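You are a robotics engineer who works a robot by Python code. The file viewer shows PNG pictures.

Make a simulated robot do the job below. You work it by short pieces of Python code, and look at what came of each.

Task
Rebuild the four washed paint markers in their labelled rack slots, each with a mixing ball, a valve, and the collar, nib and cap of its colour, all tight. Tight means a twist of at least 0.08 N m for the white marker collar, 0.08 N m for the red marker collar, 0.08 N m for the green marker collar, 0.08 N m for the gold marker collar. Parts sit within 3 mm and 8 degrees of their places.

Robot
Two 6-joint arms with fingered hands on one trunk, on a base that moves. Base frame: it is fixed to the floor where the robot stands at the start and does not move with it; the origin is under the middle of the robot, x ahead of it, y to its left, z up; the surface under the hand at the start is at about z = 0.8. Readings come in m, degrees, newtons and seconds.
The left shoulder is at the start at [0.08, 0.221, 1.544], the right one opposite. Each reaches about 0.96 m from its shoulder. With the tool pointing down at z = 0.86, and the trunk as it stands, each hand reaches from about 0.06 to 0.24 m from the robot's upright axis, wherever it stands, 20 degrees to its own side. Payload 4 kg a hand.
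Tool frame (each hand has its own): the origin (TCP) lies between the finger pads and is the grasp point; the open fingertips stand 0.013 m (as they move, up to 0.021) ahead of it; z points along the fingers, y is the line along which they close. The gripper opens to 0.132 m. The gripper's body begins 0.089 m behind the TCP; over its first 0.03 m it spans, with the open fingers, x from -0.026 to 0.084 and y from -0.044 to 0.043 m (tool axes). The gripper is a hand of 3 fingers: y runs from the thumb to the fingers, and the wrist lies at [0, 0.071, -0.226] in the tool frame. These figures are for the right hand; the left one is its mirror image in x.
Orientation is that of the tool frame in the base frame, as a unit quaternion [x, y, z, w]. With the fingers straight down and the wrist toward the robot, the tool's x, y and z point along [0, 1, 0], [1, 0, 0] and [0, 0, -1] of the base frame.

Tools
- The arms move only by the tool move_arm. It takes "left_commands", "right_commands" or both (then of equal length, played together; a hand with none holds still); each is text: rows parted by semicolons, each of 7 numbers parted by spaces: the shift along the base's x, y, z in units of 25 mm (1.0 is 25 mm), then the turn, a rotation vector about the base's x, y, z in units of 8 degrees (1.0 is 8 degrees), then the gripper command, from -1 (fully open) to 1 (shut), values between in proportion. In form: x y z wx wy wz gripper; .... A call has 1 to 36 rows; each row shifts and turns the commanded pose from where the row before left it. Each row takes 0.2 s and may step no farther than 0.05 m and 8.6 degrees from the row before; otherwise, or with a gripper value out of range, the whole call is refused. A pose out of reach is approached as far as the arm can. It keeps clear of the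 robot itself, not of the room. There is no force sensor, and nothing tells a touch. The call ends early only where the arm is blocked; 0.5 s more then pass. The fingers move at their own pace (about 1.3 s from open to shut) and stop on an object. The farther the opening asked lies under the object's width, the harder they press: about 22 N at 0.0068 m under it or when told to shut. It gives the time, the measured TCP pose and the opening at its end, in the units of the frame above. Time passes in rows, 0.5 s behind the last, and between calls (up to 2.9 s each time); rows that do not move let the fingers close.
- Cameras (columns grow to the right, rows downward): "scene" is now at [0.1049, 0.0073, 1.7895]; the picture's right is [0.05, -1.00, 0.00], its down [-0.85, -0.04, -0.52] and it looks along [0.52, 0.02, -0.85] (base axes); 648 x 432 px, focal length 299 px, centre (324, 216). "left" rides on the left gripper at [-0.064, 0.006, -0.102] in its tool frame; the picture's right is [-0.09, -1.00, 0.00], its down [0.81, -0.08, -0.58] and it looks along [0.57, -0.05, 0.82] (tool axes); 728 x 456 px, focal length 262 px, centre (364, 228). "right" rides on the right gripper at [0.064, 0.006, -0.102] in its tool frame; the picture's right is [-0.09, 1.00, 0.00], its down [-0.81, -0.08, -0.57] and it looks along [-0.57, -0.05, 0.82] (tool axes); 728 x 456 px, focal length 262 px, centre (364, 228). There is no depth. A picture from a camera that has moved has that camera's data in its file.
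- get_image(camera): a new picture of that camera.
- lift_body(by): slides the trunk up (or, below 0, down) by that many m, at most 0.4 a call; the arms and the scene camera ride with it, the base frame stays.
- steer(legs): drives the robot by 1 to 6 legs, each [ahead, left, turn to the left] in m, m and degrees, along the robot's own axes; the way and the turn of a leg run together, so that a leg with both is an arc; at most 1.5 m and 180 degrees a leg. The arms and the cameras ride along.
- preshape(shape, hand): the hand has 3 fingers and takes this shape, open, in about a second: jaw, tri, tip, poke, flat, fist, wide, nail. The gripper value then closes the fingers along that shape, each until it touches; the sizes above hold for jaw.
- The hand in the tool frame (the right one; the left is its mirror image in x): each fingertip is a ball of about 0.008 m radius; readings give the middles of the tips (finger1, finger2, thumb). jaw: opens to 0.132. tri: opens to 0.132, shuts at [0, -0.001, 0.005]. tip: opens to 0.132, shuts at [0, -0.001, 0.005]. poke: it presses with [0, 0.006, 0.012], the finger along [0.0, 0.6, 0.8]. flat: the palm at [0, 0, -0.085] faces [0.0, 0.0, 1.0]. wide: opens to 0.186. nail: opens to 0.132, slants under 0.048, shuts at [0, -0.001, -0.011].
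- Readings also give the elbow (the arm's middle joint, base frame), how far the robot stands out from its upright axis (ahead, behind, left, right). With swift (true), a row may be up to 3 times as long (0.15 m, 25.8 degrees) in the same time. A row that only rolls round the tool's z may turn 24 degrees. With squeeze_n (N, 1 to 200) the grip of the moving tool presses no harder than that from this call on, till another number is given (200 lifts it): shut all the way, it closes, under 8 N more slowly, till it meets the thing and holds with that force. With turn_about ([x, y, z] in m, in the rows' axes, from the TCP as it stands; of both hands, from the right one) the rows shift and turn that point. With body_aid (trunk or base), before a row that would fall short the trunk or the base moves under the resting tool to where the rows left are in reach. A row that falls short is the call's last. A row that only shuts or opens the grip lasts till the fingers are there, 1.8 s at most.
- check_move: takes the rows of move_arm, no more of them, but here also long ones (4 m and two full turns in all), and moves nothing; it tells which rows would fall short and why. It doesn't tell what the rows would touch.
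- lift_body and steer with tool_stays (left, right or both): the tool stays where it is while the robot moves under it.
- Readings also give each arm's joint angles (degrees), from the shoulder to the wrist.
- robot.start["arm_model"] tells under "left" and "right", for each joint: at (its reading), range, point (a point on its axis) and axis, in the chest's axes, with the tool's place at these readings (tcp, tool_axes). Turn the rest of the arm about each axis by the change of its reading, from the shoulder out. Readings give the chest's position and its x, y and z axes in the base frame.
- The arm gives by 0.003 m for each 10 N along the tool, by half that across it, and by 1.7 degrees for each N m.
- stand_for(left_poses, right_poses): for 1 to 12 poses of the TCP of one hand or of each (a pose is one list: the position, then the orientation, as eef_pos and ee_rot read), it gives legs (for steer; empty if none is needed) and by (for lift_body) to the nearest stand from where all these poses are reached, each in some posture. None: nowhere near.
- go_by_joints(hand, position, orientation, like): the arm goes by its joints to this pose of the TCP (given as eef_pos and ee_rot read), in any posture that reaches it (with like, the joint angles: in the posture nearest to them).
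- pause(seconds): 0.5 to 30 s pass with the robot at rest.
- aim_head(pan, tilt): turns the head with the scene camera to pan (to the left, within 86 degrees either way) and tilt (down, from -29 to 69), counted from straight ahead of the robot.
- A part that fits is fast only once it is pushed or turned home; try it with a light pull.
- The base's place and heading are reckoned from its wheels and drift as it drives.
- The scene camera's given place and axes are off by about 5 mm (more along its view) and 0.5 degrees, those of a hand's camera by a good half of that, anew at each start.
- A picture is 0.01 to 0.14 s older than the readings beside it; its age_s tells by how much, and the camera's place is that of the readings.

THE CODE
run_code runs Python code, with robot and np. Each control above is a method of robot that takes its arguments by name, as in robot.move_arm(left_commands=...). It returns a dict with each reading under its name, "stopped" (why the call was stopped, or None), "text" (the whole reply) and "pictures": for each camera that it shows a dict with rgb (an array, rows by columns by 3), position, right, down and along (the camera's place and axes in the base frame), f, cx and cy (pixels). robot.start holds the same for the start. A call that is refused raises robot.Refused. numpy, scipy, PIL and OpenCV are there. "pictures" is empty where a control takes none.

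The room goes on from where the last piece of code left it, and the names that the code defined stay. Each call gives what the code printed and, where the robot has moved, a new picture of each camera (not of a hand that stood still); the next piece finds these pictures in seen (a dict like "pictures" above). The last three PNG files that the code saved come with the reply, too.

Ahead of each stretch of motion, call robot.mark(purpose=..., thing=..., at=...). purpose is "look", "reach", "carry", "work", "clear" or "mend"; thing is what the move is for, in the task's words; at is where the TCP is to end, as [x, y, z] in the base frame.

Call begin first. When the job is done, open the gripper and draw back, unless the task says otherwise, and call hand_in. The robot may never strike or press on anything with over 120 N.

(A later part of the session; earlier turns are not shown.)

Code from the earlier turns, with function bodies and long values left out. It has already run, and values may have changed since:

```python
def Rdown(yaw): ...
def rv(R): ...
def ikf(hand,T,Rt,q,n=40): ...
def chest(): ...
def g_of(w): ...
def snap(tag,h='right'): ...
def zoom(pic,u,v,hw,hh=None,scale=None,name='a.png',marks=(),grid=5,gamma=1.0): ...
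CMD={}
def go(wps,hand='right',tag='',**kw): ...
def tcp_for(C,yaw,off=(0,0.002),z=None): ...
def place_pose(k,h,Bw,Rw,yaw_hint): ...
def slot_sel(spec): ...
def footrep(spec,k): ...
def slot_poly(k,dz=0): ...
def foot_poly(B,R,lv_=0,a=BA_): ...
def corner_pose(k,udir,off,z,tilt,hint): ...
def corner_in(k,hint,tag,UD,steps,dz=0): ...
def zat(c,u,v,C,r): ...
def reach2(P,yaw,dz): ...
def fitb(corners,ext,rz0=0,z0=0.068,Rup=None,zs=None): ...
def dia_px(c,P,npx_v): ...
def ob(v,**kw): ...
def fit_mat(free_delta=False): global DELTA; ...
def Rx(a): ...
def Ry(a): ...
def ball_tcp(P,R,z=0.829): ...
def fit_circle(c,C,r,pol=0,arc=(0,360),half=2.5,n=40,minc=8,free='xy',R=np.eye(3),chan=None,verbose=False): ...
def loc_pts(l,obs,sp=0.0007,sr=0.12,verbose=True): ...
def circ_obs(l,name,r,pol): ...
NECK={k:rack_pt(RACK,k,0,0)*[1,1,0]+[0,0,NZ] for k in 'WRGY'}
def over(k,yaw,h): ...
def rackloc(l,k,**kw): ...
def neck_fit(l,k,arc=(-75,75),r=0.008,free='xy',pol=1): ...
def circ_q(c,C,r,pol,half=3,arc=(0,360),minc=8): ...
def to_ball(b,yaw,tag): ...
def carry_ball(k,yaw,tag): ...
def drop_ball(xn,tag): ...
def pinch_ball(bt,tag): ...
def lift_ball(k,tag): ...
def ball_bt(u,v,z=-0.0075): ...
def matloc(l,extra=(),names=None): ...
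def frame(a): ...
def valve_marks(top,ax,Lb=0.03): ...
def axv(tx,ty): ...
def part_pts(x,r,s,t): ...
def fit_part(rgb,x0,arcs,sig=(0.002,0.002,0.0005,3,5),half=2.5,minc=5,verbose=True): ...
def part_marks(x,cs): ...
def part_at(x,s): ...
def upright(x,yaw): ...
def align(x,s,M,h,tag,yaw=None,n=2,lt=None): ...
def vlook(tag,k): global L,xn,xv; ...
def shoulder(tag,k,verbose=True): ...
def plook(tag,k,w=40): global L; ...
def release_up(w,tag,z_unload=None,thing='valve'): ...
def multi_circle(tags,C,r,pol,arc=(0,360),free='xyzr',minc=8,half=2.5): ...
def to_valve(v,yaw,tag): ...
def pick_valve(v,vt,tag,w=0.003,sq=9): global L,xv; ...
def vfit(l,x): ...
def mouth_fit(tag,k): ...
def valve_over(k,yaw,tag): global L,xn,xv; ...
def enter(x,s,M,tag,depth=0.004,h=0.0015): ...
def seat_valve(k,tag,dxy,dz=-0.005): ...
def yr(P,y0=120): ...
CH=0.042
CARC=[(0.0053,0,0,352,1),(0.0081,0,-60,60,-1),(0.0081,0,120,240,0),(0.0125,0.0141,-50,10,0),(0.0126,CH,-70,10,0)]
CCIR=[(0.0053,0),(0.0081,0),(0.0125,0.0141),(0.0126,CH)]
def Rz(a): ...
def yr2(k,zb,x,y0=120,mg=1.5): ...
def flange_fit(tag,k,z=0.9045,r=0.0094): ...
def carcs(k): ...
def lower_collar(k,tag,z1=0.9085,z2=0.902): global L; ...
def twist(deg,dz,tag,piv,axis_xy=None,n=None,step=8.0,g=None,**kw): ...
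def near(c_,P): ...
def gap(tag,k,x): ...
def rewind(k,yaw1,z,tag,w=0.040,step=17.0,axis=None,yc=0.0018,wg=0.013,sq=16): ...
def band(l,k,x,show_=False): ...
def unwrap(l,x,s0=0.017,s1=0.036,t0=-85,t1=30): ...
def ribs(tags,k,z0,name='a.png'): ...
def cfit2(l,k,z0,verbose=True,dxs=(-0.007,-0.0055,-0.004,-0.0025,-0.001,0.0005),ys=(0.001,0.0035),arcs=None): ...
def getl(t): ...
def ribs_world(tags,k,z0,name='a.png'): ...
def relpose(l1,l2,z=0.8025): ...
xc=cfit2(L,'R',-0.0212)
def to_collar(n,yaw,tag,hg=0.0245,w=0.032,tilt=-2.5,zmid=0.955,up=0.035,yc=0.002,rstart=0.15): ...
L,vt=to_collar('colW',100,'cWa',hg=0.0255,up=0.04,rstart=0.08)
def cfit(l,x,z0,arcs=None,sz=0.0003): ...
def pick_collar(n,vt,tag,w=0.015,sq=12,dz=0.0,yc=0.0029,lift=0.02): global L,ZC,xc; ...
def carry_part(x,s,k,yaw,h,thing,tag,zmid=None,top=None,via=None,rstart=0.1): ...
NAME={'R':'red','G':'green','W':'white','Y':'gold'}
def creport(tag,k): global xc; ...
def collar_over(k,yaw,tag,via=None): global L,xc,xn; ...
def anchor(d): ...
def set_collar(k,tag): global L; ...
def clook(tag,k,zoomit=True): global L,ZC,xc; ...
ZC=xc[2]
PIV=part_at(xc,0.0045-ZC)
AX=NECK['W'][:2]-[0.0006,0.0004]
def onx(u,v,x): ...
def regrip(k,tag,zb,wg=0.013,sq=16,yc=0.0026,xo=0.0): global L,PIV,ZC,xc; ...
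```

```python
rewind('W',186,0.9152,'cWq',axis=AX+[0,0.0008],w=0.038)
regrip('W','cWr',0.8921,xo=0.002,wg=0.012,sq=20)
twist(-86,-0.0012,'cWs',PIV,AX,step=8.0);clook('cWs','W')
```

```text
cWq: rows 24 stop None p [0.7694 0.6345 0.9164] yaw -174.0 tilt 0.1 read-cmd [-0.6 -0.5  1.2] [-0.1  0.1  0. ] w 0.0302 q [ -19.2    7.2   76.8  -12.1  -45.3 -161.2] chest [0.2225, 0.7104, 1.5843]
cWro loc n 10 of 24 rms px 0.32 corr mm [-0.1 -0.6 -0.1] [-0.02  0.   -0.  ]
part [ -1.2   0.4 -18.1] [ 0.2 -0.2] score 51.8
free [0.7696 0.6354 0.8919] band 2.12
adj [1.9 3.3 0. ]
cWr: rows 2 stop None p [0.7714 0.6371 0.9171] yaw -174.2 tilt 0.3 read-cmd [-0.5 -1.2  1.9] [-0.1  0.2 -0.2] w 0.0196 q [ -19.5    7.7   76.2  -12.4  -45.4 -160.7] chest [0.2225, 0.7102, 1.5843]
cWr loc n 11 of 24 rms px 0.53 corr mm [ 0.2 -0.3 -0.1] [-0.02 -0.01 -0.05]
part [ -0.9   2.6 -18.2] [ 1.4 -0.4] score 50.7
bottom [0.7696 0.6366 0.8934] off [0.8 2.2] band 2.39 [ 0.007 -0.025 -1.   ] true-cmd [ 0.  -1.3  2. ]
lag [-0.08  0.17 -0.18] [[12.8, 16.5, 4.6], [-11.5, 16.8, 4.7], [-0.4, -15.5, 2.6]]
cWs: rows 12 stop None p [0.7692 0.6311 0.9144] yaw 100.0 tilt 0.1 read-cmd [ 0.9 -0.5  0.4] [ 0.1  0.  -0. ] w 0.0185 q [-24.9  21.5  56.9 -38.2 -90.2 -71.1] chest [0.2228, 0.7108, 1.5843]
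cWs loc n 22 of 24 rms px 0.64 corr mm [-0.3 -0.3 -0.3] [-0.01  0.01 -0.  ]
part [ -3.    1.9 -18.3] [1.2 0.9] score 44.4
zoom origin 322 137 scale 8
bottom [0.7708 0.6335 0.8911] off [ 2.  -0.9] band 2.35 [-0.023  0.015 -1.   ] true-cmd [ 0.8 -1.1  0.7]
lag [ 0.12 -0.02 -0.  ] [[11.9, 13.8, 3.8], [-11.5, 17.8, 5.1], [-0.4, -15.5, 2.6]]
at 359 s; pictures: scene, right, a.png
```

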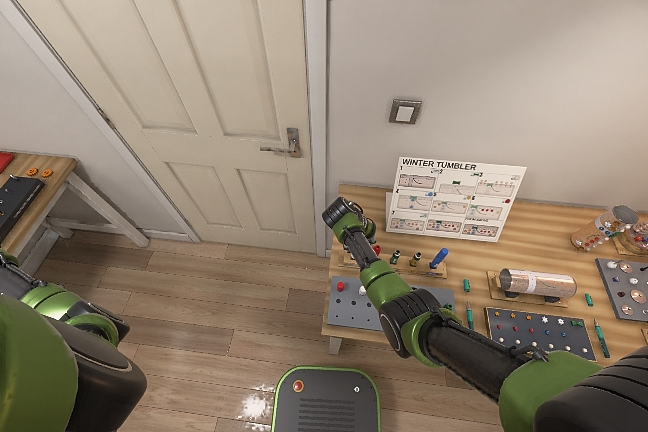

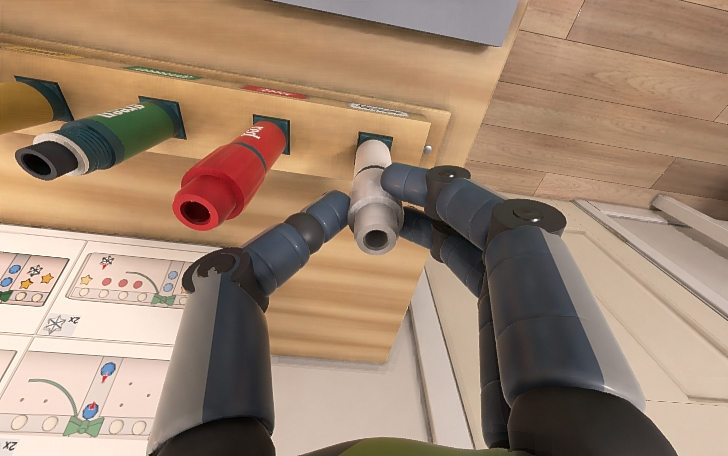

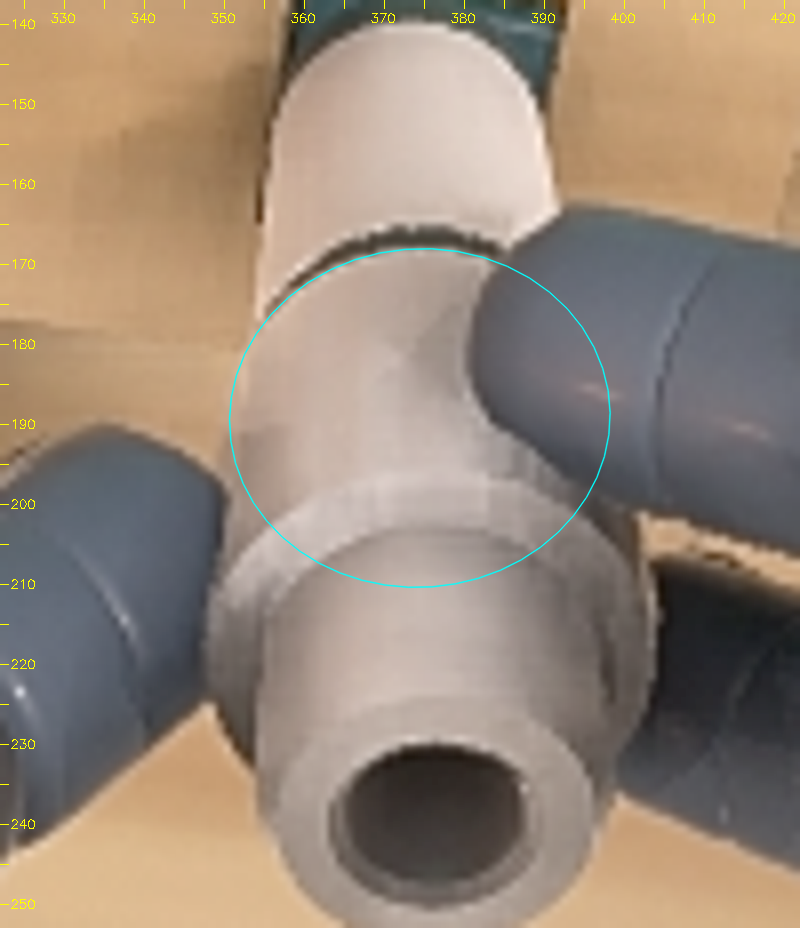

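```python
def tighten_release(k,tag,deg=16,w=0.036):
    global L
    piv=PIV+np.array([-0.002,0,0])
    twist(-deg,0,tag,piv,n=3);clook(tag,k)
    robot.mark(purpose='clear',thing=NAME[k]+' marker collar',at=(CMD['right'][0]+[0,0,0.04]).round(3).tolist())
    go([dict(g=g_of(w),n=1,gnow=True)],tag=tag+'r');L=snap(tag+'r');p,R=rackloc(L,k);print('lag after',np.degrees(rv(R@CMD['right'][1].T)).round(2))
    e=relpose(getl(tag),L);print('twist ~',round(-np.degrees(e[5])/1.7,2),'N m')
    x=cfit2(L,k,ZC);print('bottom off',((p+R@part_at(x,CH)-NECK[k])*1000).round(1),'top off',((p+R@x[:3]-NECK[k])*1000).round(1))
tighten_release('W','cWt')
```

```text
cWt: rows 3 stop None p [0.766  0.6326 0.9152] yaw 84.4 tilt 0.2 read-cmd [-1.6  0.4  1.2] [0.1 0.1 0.4] w 0.0185 q [-24.3  25.4  50.7 -34.  -97.  -58. ] chest [0.2208, 0.7108, 1.5841]
cWt loc n 22 of 24 rms px 0.79 corr mm [ 0.6  0.7 -0.3] [ 0.05 -0.02  0.03]
part [ -4.7   2.5 -18.8] [ 1.7 -0.1] score 41.8
zoom origin 322 137 scale 8
bottom [0.7712 0.6348 0.8921] off [2.4 0.4] band 2.47 [-0.03   0.004 -1.   ] true-cmd [-0.1  0.5  1.3]
lag [0.13 0.01 0.5 ] [[11.3, 11.1, 3.1], [-11.5, 17.8, 5.1], [-0.4, -15.5, 2.6]]
cWtr: rows 1 stop None p [0.7695 0.632  0.9154] yaw 83.9 tilt 0.2 read-cmd [ 1.9 -0.2  1.4] [ 0.2 -0.  -0.1] w 0.0361 q [-24.2  25.6  50.4 -33.9 -97.2 -57.6] chest [0.2233, 0.7104, 1.5834]
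cWtr loc n 21 of 24 rms px 0.65 corr mm [ 0.2  1.  -0.2] [ 0.04 -0.01  0.03]
lag after [ 0.19 -0.07 -0.05]
n 139 med px 0.17828576844406996 shift mm [ 1.62 -0.2   0.33] turn deg [-0.015 -0.087 -0.506]
twist ~ 0.3 N m
part [ -0.2   2.3 -18.5] [ 0.3 -0.3] score 50.7
bottom off [  0.5   0.2 -12.4] top off [ 0.7  0.2 29.6]
at 362 s; pictures: scene, right, a.png
```

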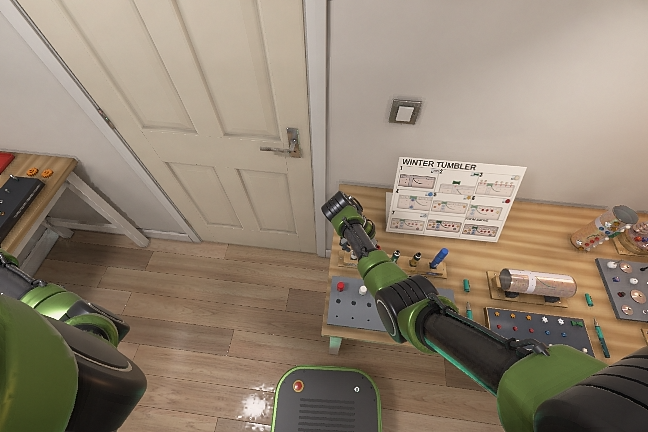

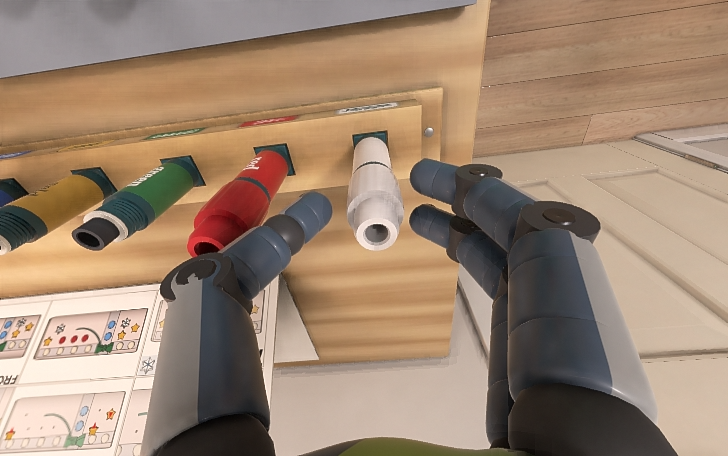

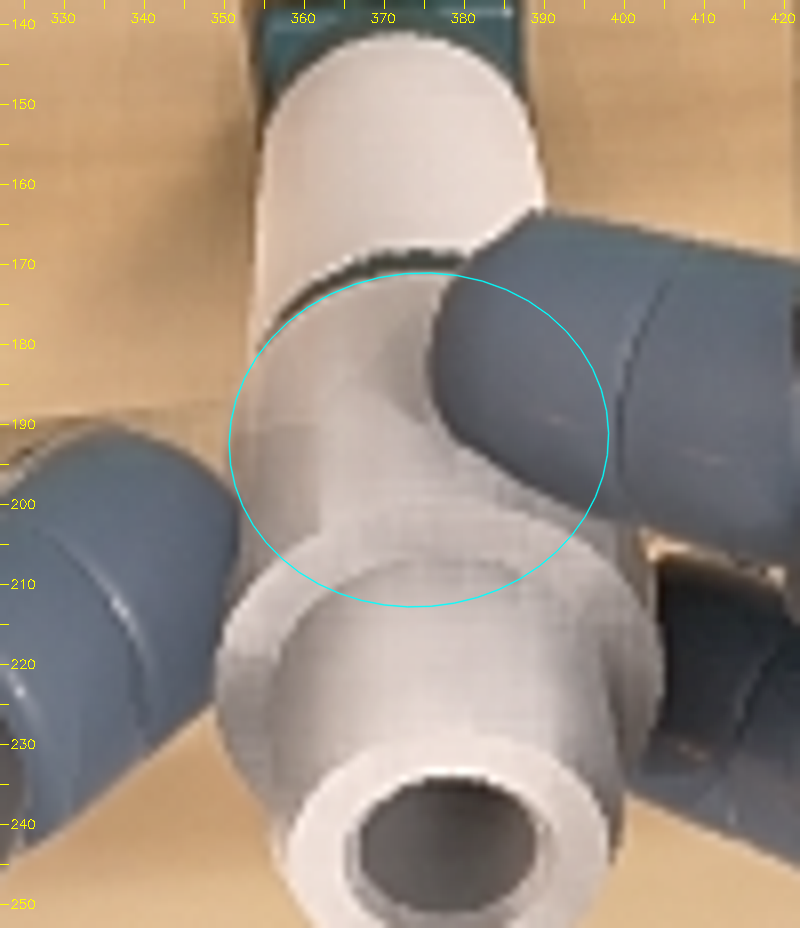

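```python
def m6(k,z,tilt,back,ylist=range(120,-125,-8)):
    cp,cR=chest();cp=cp-[back,0,0];q=np.array([-10,10,70,-25,-70,-110.]);mx=0;mn=99
    for y in ylist:
        R=Rdown(y)@Rx(tilt);q,ok=ikf('right',cR.T@(np.array([*NECK[k][:2],z])-R@np.array([0,0.002,0])-cp),cR.T@R,q,n=30)
        if not ok: return 'far',y
        mx=max(mx,abs(q[4]));mn=min(mn,q[2])
    return round(mx,1),round(mn)
for back in (0,0.02,0.035,0.05):
    print('back',back,'G',[(z,t,m6('G',z,t,back)) for z,t in((0.912,0),(0.917,0),(0.922,-3.5))])
    print('      Y',[(z,t,m6('Y',z,t,back)) for z,t in((0.933,0),(0.938,0),(0.938,-5),(0.938,-10))])
    print('      W',[(z,m6('W',z,0,back,range(170,95,-10))) for z in (0.925,0.94)])
```

```text
back 0 G [(0.912, 0, (np.float64(113.5), 45)), (0.917, 0, (np.float64(114.7), 47)), (0.922, -3.5, (np.float64(115.1), 55))]
      Y [(0.933, 0, (np.float64(118.6), 52)), (0.938, 0, (np.float64(119.7), 54)), (0.938, -5, (np.float64(118.0), 62)), (0.938, -10, (np.float64(115.4), 68))]
      W [(0.925, (np.float64(91.5), 57)), (0.94, (np.float64(93.9), 61))]
back 0.02 G [(0.912, 0, (np.float64(109.2), 35)), (0.917, 0, (np.float64(110.8), 37)), (0.922, -3.5, (np.float64(112.3), 47))]
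      Y [(0.933, 0, (np.float64(115.4), 45)), (0.938, 0, (np.float64(116.7), 46)), (0.938, -5, (np.float64(115.7), 55)), (0.938, -10, (np.float64(113.7), 63))]
      W [(0.925, (np.float64(89.2), 51)), (0.94, (np.float64(91.7), 55))]
back 0.035 G [(0.912, 0, (np.float64(103.6), 22)), (0.917, 0, (np.float64(105.9), 27)), (0.922, -3.5, (np.float64(109.5), 41))]
      Y [(0.933, 0, (np.float64(112.2), 37)), (0.938, 0, (np.float64(113.6), 39)), (0.938, -5, (np.float64(113.7), 50)), (0.938, -10, (np.float64(112.1), 58))]
      W [(0.925, (np.float64(87.1), 46)), (0.94, (np.float64(89.8), 50))]
back 0.05 G [(0.912, 0, ('far', 32)), (0.917, 0, ('far', 24)), (0.922, -3.5, (np.float64(105.5), 31))]
      Y [(0.933, 0, (np.float64(106.9), 25)), (0.938, 0, (np.float64(109.1), 29)), (0.938, -5, (np.float64(111.1), 44)), (0.938, -10, (np.float64(110.2), 53))]
      W [(0.925, (np.float64(84.6), 39)), (0.94, (np.float64(87.7), 45))]
at 362 s; pictures: none, as the robot has not moved
```

```python
L,vt=to_collar('colG',132,'cGa',hg=0.0172,up=0.047,zmid=0.96,rstart=0.15,tilt=-3)
```

```text
cGa: rows 22 stop None p [0.602  0.3259 0.8349] yaw 131.7 tilt 2.9 read-cmd [-0.7 -1.5  2.7] [ 0.  -0.2 -0.3] w 0.0323 q [  24.2   -9.7   81.1  -22.8  -39.  -142.2] chest [0.2225, 0.7097, 1.5833]
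[]
circle [0.6029 0.3295 0.8577 0.0053] n 36 rms 0.44
circle [0.6031 0.3303 0.8577 0.0081] n 21 rms 0.86
top in tool [ -2.8   3.9 -22.7] [[12.3, 24.0, 4.9], [-12.2, 24.1, 6.2], [0.2, -25.2, 3.2]]
zoom origin 312 150 scale 8
at 367 s; pictures: scene, right, a.png
```

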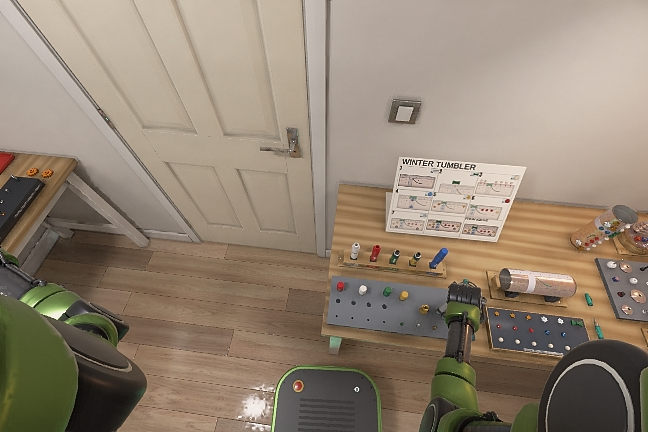

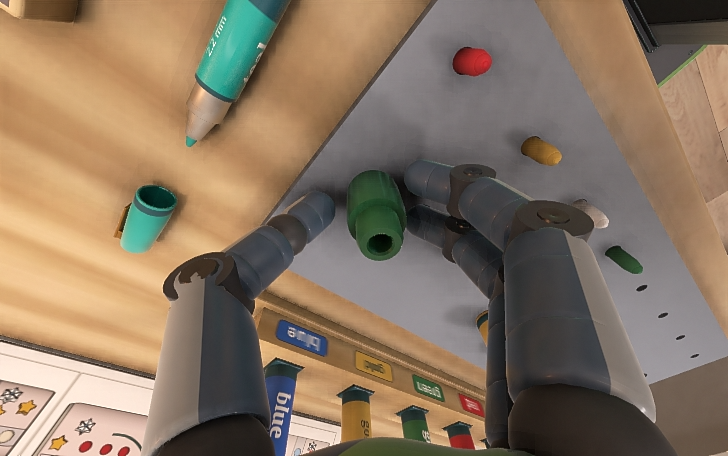

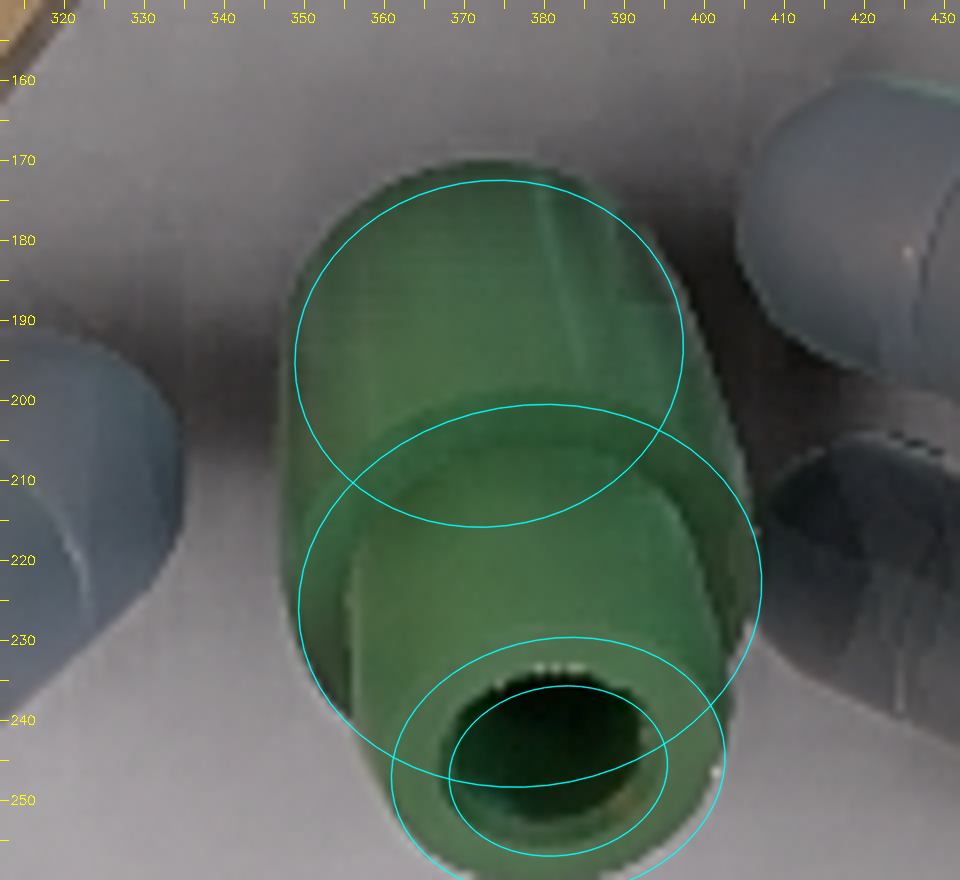

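```python
CARC[1]=(0.0081,0,-60,60,0)
x=cfit2(L,'G',-0.0228,dxs=(-0.003,-0.0015,0),ys=(0.002,0.004));zoom(L['pic'],372,215,55,50,scale=8,gamma=0.7,marks=part_marks(x,CCIR),name='b.png')
vt=x[:3].copy();vt[1]-=0.0003
pick_collar('colG',vt,'cG',dz=-0.0012)
for zb in (0.892,0.8975): print(zb,yr2('G',zb,xc,mg=0.7))
```

```text
part [ -1.5   3.5 -23.4] [ 0.1 -3. ] score 47.2
zoom origin 317 165 scale 8
adj [ 0.9  1.2 -1.2]
cGc: rows 3 stop None p [0.6038 0.3275 0.8323] yaw 131.7 tilt 2.8 read-cmd [ 0.1 -1.1  1.3] [-0.1 -0.2 -0.3] w 0.0208 q [  24.    -9.6   80.8  -23.1  -38.8 -141.7] chest [0.2224, 0.7098, 1.5833]
[[12.1, 17.3, 3.9], [-11.6, 15.6, 4.2], [-0.1, -16.9, 3.0]]
cGd: rows 2 stop None p [0.6032 0.3274 0.8527] yaw 131.7 tilt 2.8 read-cmd [-0.5 -1.2  1.7] [-0.1 -0.2 -0.3] w 0.0207 q [  24.   -10.7   85.3  -21.6  -42.  -143.7] chest [0.2222, 0.71, 1.5833]
[[12.5, 16.5, 4.7], [-12.3, 15.7, 5.4], [-0.1, -16.9, 3.0]]
part [  0.    4.  -25.7] [ 0.4 -3.9] score 44.0
zoom origin 317 155 scale 9
0.892 [(-172, [-0.0, 5.0, 78.0, 7.0, -48.0, 169.0], 112, 51), (174, [-2.0, 5.0, 78.0, -6.0, -48.0, -169.0], 69, 73)]
0.8975 [(-172, [-0.0, 5.0, 79.0, 7.0, -49.0, 169.0], 113, 53), (174, [-2.0, 5.0, 80.0, -6.0, -49.0, -170.0], 70, 74)]
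at 369 s; pictures: scene, right, b.png, a.png
```

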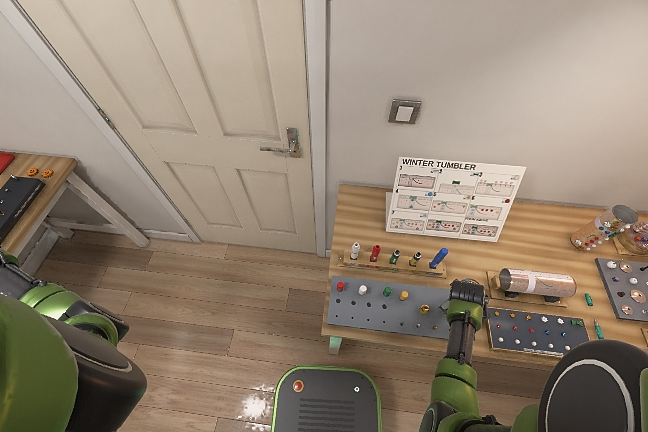

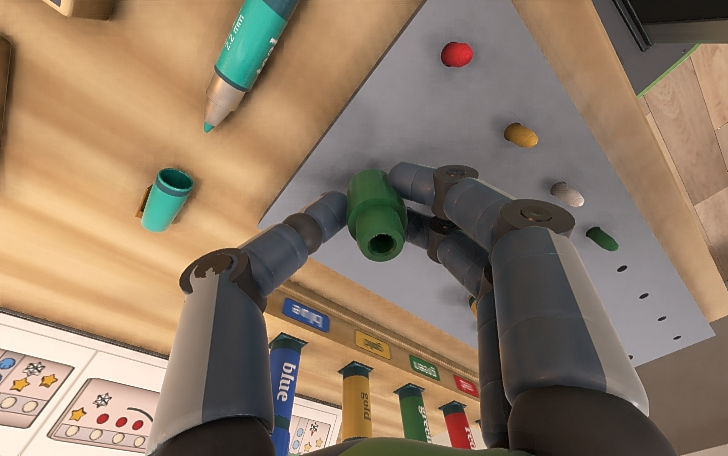

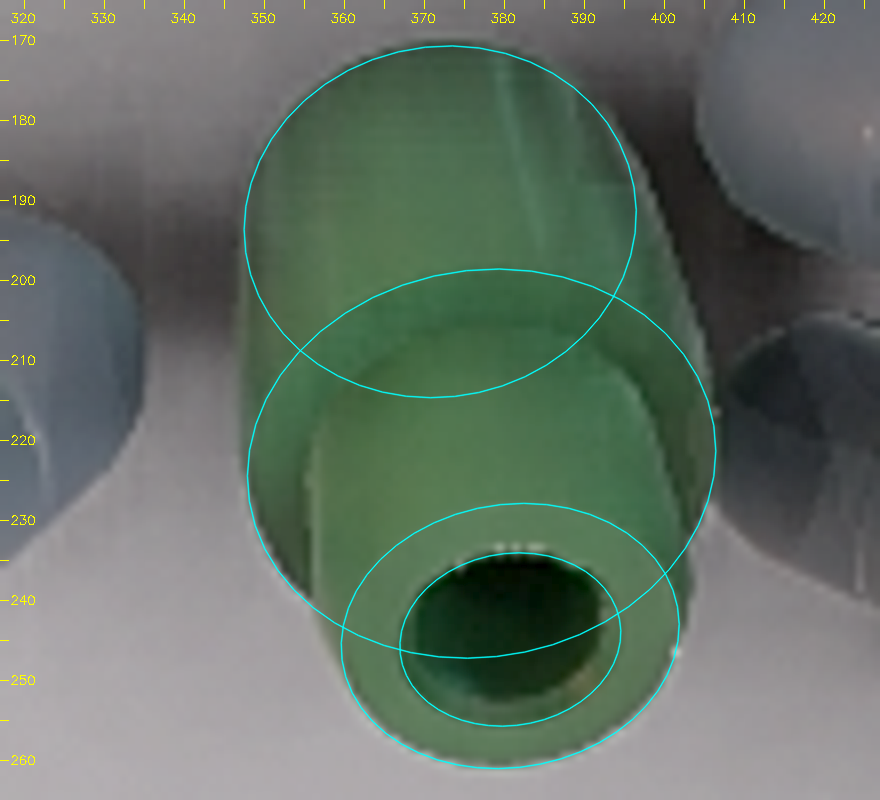

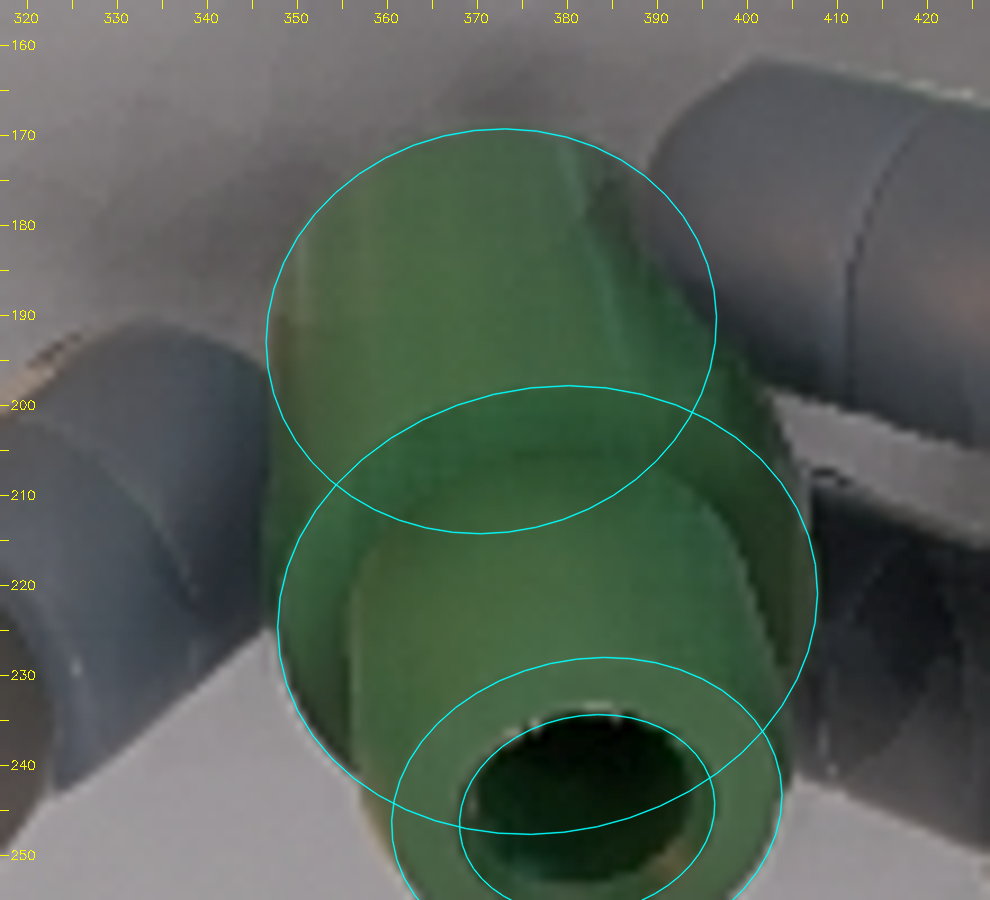

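```python
ZC=-0.0252;anchor([0,-0.0002,0.0007])
collar_over('G',171,'cGe',via=(0.675,0.44))
```

```text
cGe: rows 14 stop None p [0.7625 0.4947 0.9377] yaw 170.8 tilt 4.0 read-cmd [ 1.6 -0.5  0.6] [-0.1  0.1 -0.2] w 0.0206 q [  -2.     4.1   84.9   -7.8  -53.6 -166. ] chest [0.2233, 0.7093, 1.5844]
[[0.0125, 0.0165, 0.0047], [-0.0123, 0.0157, 0.0054], [-0.0001, -0.0169, 0.003]]
cGe loc n 17 of 24 rms px 0.72 corr mm [ 0.2 -0.   0.4] [-0.01 -0.01  0.04]
circle [0.7584 0.4953 0.9045 0.0094] n 40 rms 0.13
part [  0.4   3.9 -26. ] [ 0.2 -3.5] score 52.5
zoom origin 322 137 scale 8
bottom z 0.9228 bottom-flange [ 1.8  0.2 18.3] [-0.007  0.004 -1.   ] true-cmd [1.8 0.4 1.5]
at 372 s; pictures: scene, right, a.png
```

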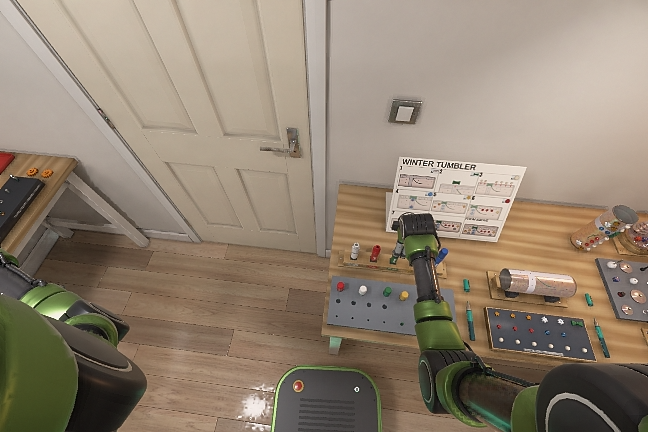

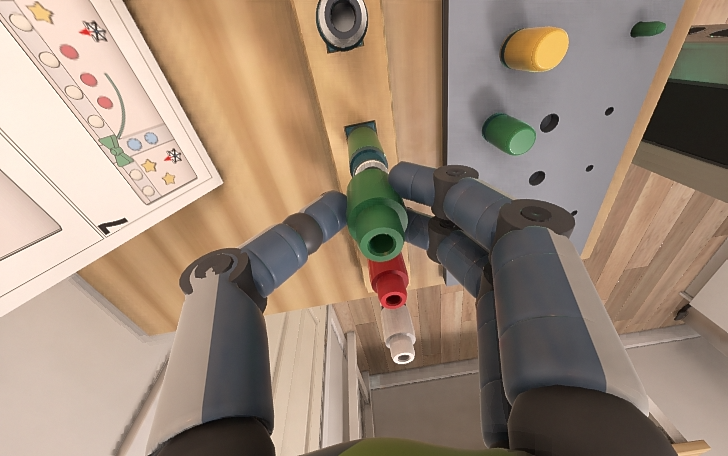

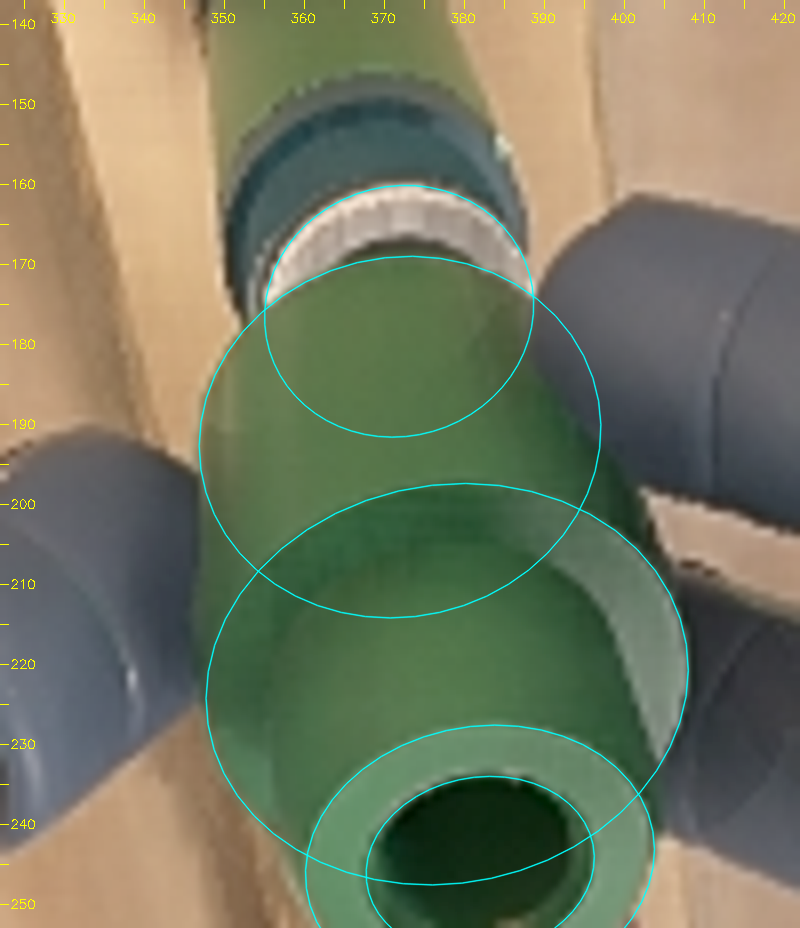

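```python
ZC=-0.0256
set_collar('G','cGf')
```

```text
shift [ -1.5  -0.  -13.4] [-0.2 -0.4  0. ]
cGf: rows 5 stop None p [0.7603 0.4941 0.9161] yaw 170.8 tilt 3.5 read-cmd [ 0.9 -1.  -1.1] [ 0.1  0.1 -0.2] w 0.0206 q [  -2.     3.9   81.6   -8.3  -49.7 -165.2] chest [0.2231, 0.7092, 1.5844]
cGf loc n 16 of 24 rms px 0.55 corr mm [0.1 0.5 0.1] [ 0.02 -0.   -0.05]
part [  0.5   3.9 -26. ] [ 0.1 -3.8] score 44.8
zoom origin 322 137 scale 8
bottom z 0.9011 bottom-flange [-0.2  0.3 -3.4] [ 0.007  0.005 -1.   ] true-cmd [ 1.   0.5 -0.3]
cGf2: rows 2 stop None p [0.7601 0.4942 0.913 ] yaw 170.8 tilt 3.5 read-cmd [ 0.7 -0.9  2. ] [ 0.1  0.1 -0.2] w 0.0206 q [  -2.     4.1   80.6   -8.3  -48.9 -165.2] chest [0.2228, 0.7094, 1.5845]
cGf2 loc n 15 of 24 rms px 0.53 corr mm [-0.   0.1  0. ] [ 0. -0.  0.]
part [  0.4   3.9 -26.3] [-0.3 -4. ] score 47.1
zoom origin 322 137 scale 8
bottom z 0.8979 bottom-flange [ 0.2 -0.  -6.6] [ 0.012  0.01  -1.   ] true-cmd [ 1.1 -0.   2.3]
band (np.float64(6.91), np.float64(0.84))
at 375 s; pictures: scene, right, a.png
```

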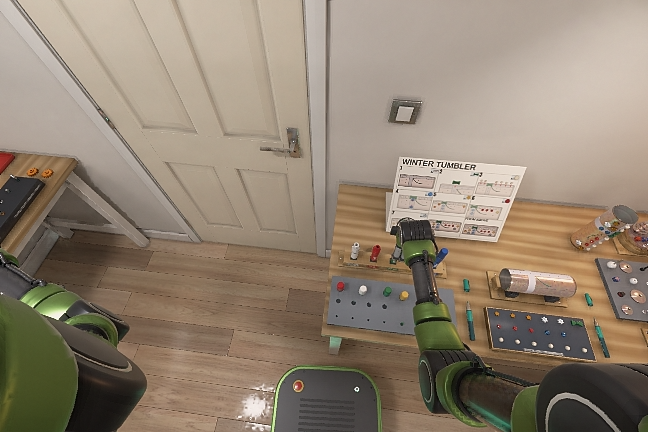

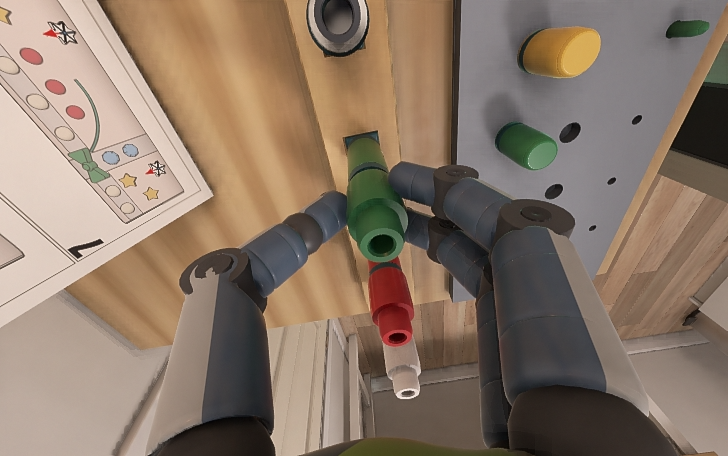

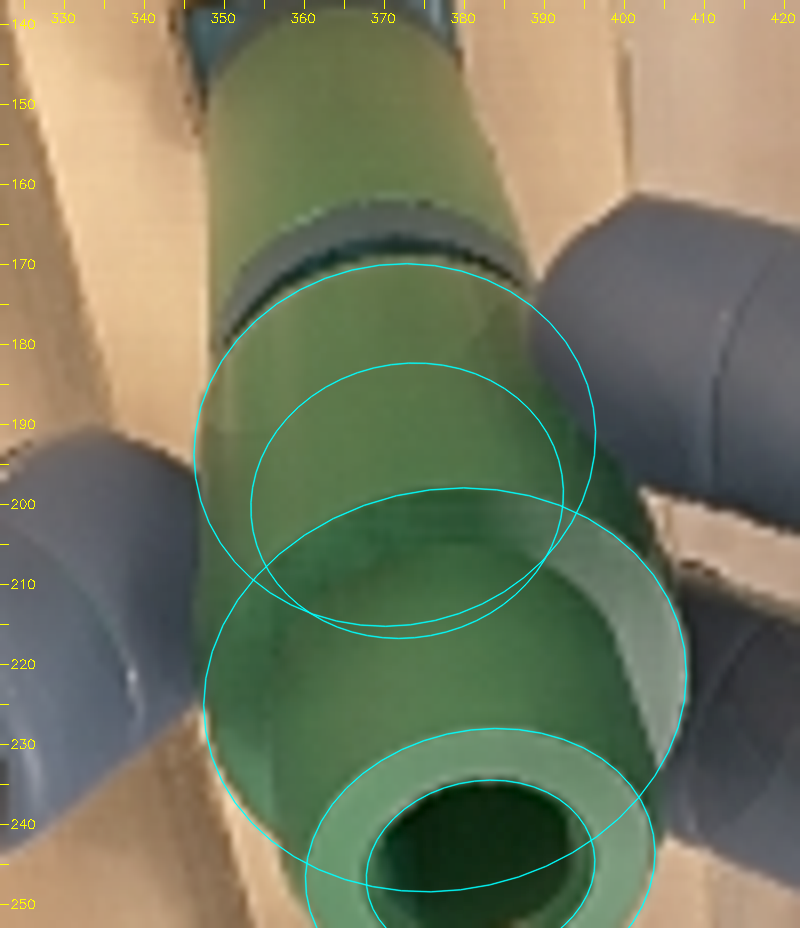

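```python
ZC=-0.026;PIV=part_at(xc,0.0045-ZC);AX=NECK['G'][:2]-[0.0008,0.0002]
robot.mark(purpose='work',thing='green marker collar',at=[0.759,0.495,0.91])
twist(-90,-0.0002,'cGg',PIV,AX,step=8.4);clook('cGg','G',False)
twist(-251,-0.0008,'cGh',PIV,AX,step=8.4);clook('cGh','G')
```

```text
cGg: rows 12 stop None p [0.7586 0.492  0.9134] yaw 80.9 tilt 3.3 read-cmd [ 0.8 -1.   2.6] [-0.1  0.2 -0.1] w 0.0206 q [ -7.4  15.4  65.9 -35.  -92.3 -71.4] chest [0.2231, 0.7097, 1.5844]
cGg loc n 21 of 24 rms px 0.67 corr mm [-0.   0.2  0.5] [-0.02  0.    0.03]
part [  0.4   3.8 -26.6] [ 0.2 -3.1] score 40.3
bottom [0.7587 0.4949 0.8982] off [ 0.1 -0.4] band 6.9 [-0.     0.002 -1.   ] true-cmd [ 1.  -0.5  2.6]
lag [-0.19  0.11 -0.03] [[12.5, 16.5, 4.7], [-12.3, 15.9, 3.9], [-0.1, -16.9, 3.0]]
cGh: rows 31 stop None p [0.7604 0.4956 0.9109] yaw -170.1 tilt 3.4 read-cmd [ 0.6 -0.1  0.9] [-0.1 -0.1 -0.1] w 0.0199 q [  0.6   4.2  80.3   8.6 -48.6 165.9] chest [0.223, 0.7094, 1.5844]
cGh loc n 10 of 24 rms px 0.45 corr mm [-0.4 -0.8 -0.1] [-0.03  0.02 -0.04]
part [  1.1   3.8 -26.3] [-0.9 -3.9] score 53.7
zoom origin 322 137 scale 8
bottom [0.7584 0.4945 0.8957] off [-0.2 -0.8] band 5.43 [ 0.005  0.019 -1.   ] true-cmd [ 0.4 -0.6  1.3]
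lag [-0.12 -0.08 -0.14] [[11.7, 16.2, 5.3], [-11.7, 15.5, 4.3], [-0.1, -16.9, 3.0]]
at 384 s; pictures: scene, right, a.png
```

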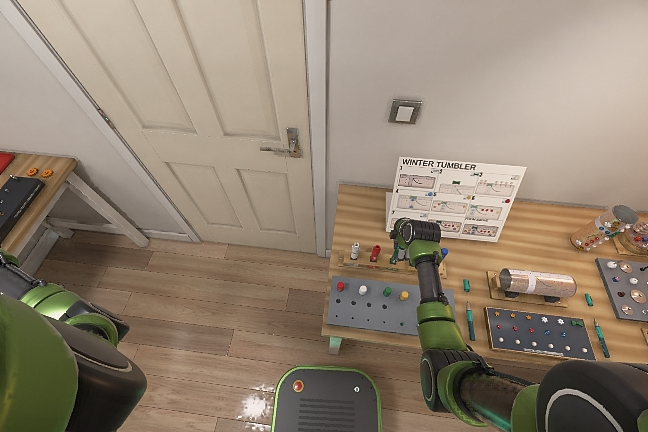

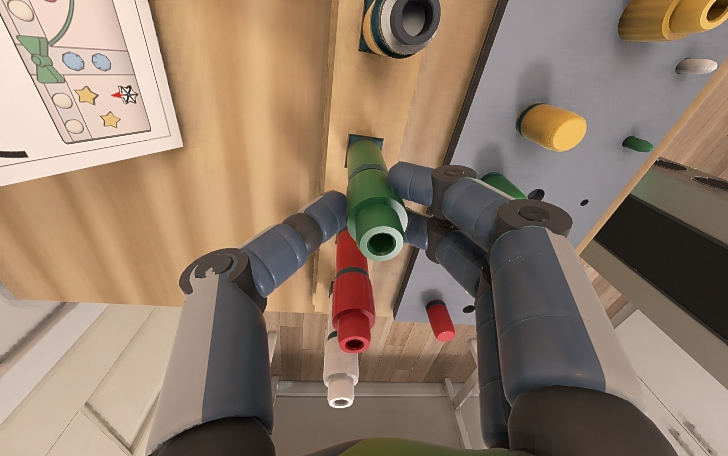

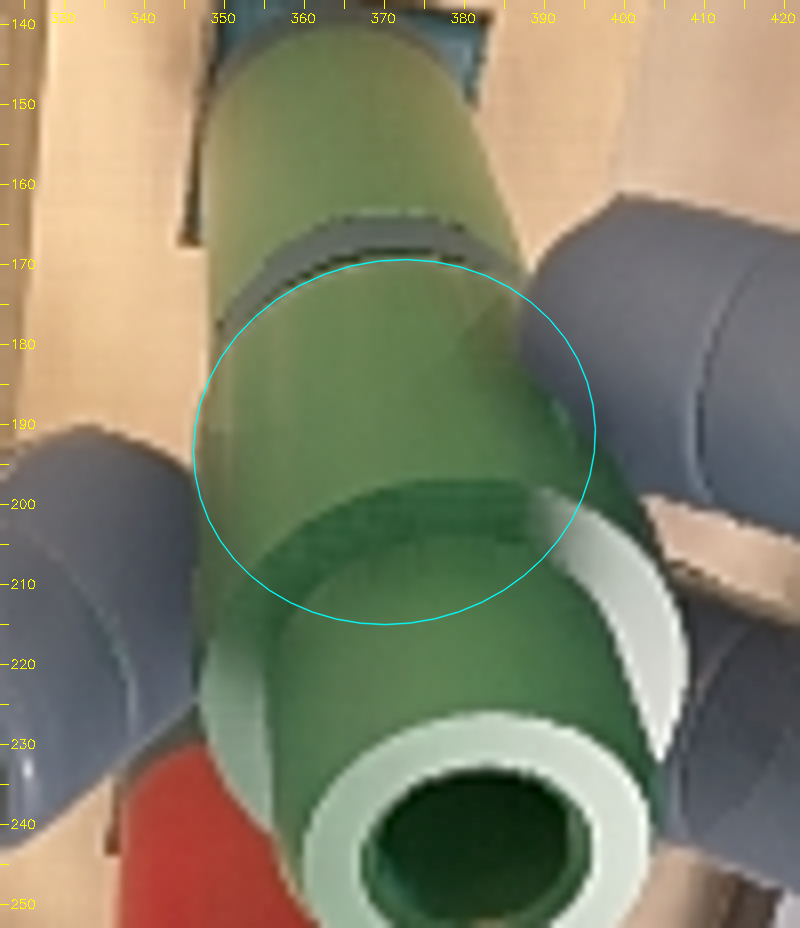

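```python
rewind('G',171,0.9110,'cGi',axis=AX+[0.0003,0.0006],w=0.038,yc=0.0024)
regrip('G','cGj',0.8960,xo=0.0)
twist(-170,-0.0014,'cGk',PIV,AX,step=8.4)
twist(-171,-0.0008,'cGl',PIV,AX,step=8.4);clook('cGl','G')
```

```text
cGi: rows 25 stop None p [0.7615 0.4942 0.9137] yaw 170.9 tilt 0.3 read-cmd [ 1.  -1.1  2.7] [-0.2  0.1 -0.1] w 0.031 q [  -2.6    2.3   82.   -10.5  -45.3 -163.7] chest [0.2231, 0.7094, 1.5844]
cGjo loc n 19 of 24 rms px 0.64 corr mm [-0.3  0.3  1.4] [0.01 0.02 0.02]
part [ -0.8   3.2 -25.3] [0.1 0. ] score 50.0
free [0.7586 0.4956 0.897 ] band 5.62
adj [-0.4  0.8  0. ]
cGj: rows 2 stop None p [0.7604 0.4937 0.9128] yaw 170.9 tilt 0.2 read-cmd [ 0.3 -2.4  1.8] [-0.1  0.2 -0.1] w 0.0203 q [  -2.7    2.3   82.   -10.6  -45.5 -163.5] chest [0.223, 0.7092, 1.5844]
cGj loc n 16 of 24 rms px 0.21 corr mm [0.2 0.4 0.1] [ 0.02 -0.01 -0.01]
part [ -0.9   1.7 -26.2] [0.7 0.3] score 51.4
bottom [0.7593 0.4959 0.8979] off [0.6 0.6] band 5.94 [-0.008 -0.012 -1.   ] true-cmd [ 1.1 -0.9  2.7]
lag [-0.1   0.1  -0.07] [[11.8, 16.6, 5.1], [-12.3, 15.9, 3.5], [-0.6, -16.4, 3.3]]
cGk: rows 22 stop None p [0.7567 0.4942 0.9115] yaw 0.8 tilt 0.2 read-cmd [ 0.7 -1.4  1.9] [-0.2  0.2 -0.2] w 0.0188 q [  -0.9   27.5   46.5    0.  -113.9    0.2] chest [0.2235, 0.7094, 1.5844]
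cGl: rows 22 stop None p [0.7596 0.4946 0.9105] yaw -170.2 tilt 0.1 read-cmd [-0.1 -0.3  1.7] [ 0.1 -0.1 -0.2] w 0.0187 q [  0.9   2.1  81.9  10.1 -44.7 164.7] chest [0.2232, 0.7092, 1.5843]
cGl loc n 12 of 24 rms px 0.76 corr mm [ 0.6 -0.1 -0.1] [-0.01 -0.02 -0.03]
part [ -0.6   1.5 -25.7] [0.1 0.4] score 53.3
zoom origin 322 137 scale 8
bottom [0.7587 0.4954 0.8941] off [0.  0.1] band 4.67 [-0.004  0.    -1.   ] true-cmd [0.8 0.2 1.6]
lag [ 0.16 -0.18 -0.21] [[11.0, 15.0, 4.8], [-11.7, 16.5, 4.5], [-0.6, -16.4, 3.3]]
at 401 s; pictures: scene, right, a.png
```

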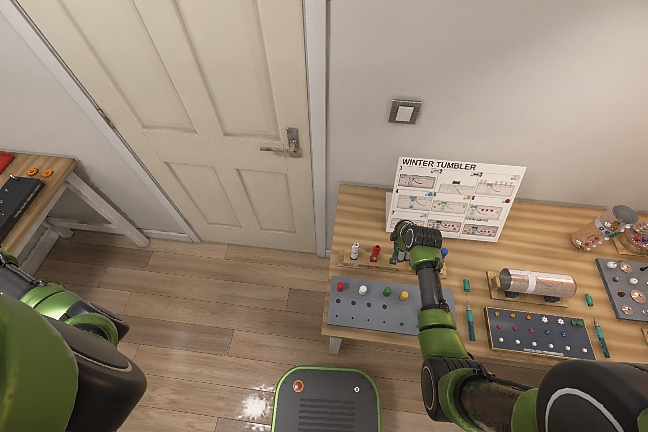

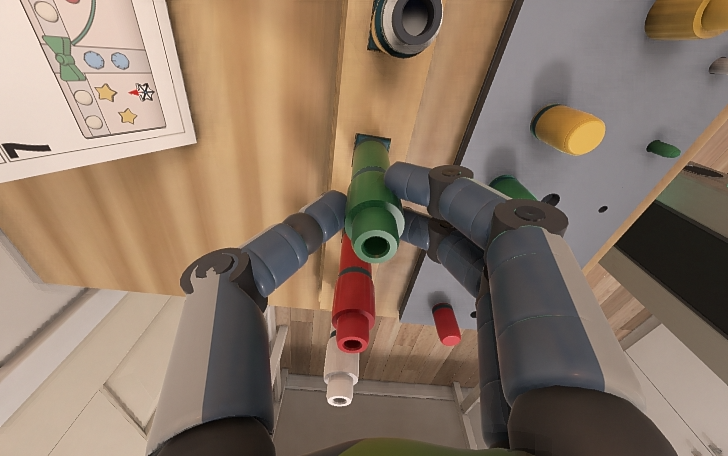

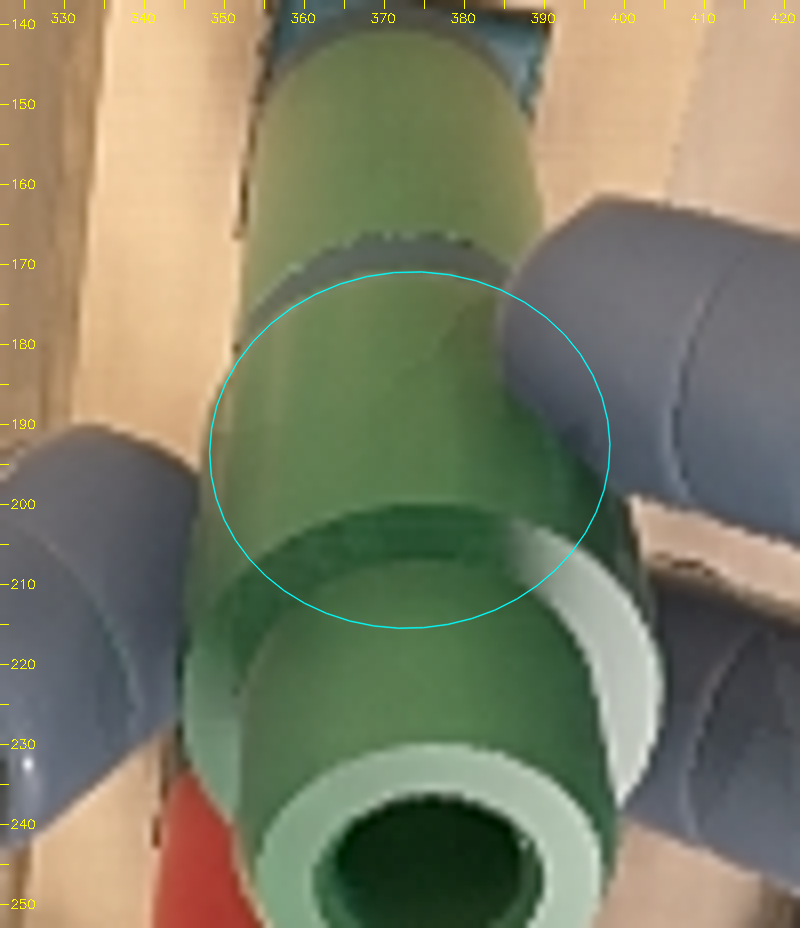

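```python
rewind('G',171,0.9100,'cGm',axis=AX+[0.0002,0.0008],w=0.038,yc=0.0022)
regrip('G','cGn',0.8943,xo=0.0,yc=0.0022)
twist(-230,-0.0015,'cGo',PIV,AX,step=8.4);clook('cGo','G',False)
if L['tips'][0][1]>0.0142:
    twist(-111,-0.0005,'cGp',PIV,AX,step=8.4);clook('cGp','G')
```

```text
cGm: rows 25 stop None p [0.7604 0.4951 0.9119] yaw 170.8 tilt 0.2 read-cmd [ 0.2 -0.5  1.9] [-0.2  0.  -0.2] w 0.0295 q [  -2.7    2.3   81.8  -10.9  -45.2 -163.1] chest [0.223, 0.7094, 1.5844]
cGno loc n 17 of 24 rms px 0.57 corr mm [-0.6  0.1  0. ] [ 0.01  0.02 -0.01]
part [  0.2   1.9 -24.8] [0.  0.2] score 55.5
free [0.7585 0.4956 0.8942] band 4.51
adj [ 0.1 -0.2  0. ]
cGn: rows 2 stop None p [0.7609 0.4936 0.9113] yaw 170.7 tilt 0.2 read-cmd [ 0.6 -1.7  1.3] [-0.1  0.2 -0.3] w 0.0196 q [  -2.7    2.4   81.6  -10.9  -45.2 -163.1] chest [0.2231, 0.7092, 1.5844]
cGn loc n 17 of 24 rms px 0.5 corr mm [-0.2  0.6  0.1] [ 0.02  0.01 -0.01]
part [ -0.4   2.7 -25.4] [ 0.5 -0.2] score 52.9
bottom [0.7589 0.4956 0.8948] off [0.2 0.3] band 4.6 [-0.001 -0.009 -1.   ] true-cmd [ 1.1 -0.2  1.4]
lag [-0.07  0.12 -0.31] [[13.0, 17.1, 3.9], [-11.5, 15.7, 5.0], [-0.4, -16.1, 3.3]]
cGo: rows 29 stop None p [0.7573 0.4976 0.9095] yaw -58.9 tilt 0.2 read-cmd [0.7 0.1 1. ] [-0.2 -0.1  0.1] w 0.019 q [   5.9   20.6   57.2   31.6 -102.3   53. ] chest [0.2233, 0.7091, 1.5844]
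cGo loc n 6 of 24 rms px 0.82 corr mm [ 0.5 -0.2 -0.1] [-0.01 -0.02 -0.  ]
part [ -0.8   2.3 -25.3] [ 0.8 -0.3] score 41.2
bottom [0.7577 0.4953 0.8925] off [-0.9  0. ] band 4.12 [ 0.009  0.007 -1.   ] true-cmd [ 0.2 -0.2  0.7]
lag [-0.24 -0.    0.02] [[11.8, 15.9, 4.8], [-11.5, 15.7, 5.0], [-0.4, -16.1, 3.3]]
cGp: rows 15 stop None p [0.7614 0.4953 0.9092] yaw -170.2 tilt 0.1 read-cmd [ 0.9 -0.1  1.2] [-0.1 -0.1 -0.2] w 0.0188 q [  0.7   2.4  81.2   9.8 -44.5 164.7] chest [0.2228, 0.7092, 1.5843]
cGp loc n 10 of 24 rms px 0.38 corr mm [-0.2 -0.2 -0. ] [-0.01  0.01 -0.01]
part [ -0.3   2.  -25.3] [-0.2  0.3] score 51.1
zoom origin 322 137 scale 8
bottom [0.7594 0.4958 0.8923] off [0.8 0.5] band 3.68 [-0.005  0.001 -1.   ] true-cmd [1.2 0.4 1. ]
lag [-0.05 -0.05 -0.12] [[11.8, 15.9, 4.8], [-11.5, 15.7, 5.0], [-0.4, -16.1, 3.3]]
at 417 s; pictures: scene, a.png
```

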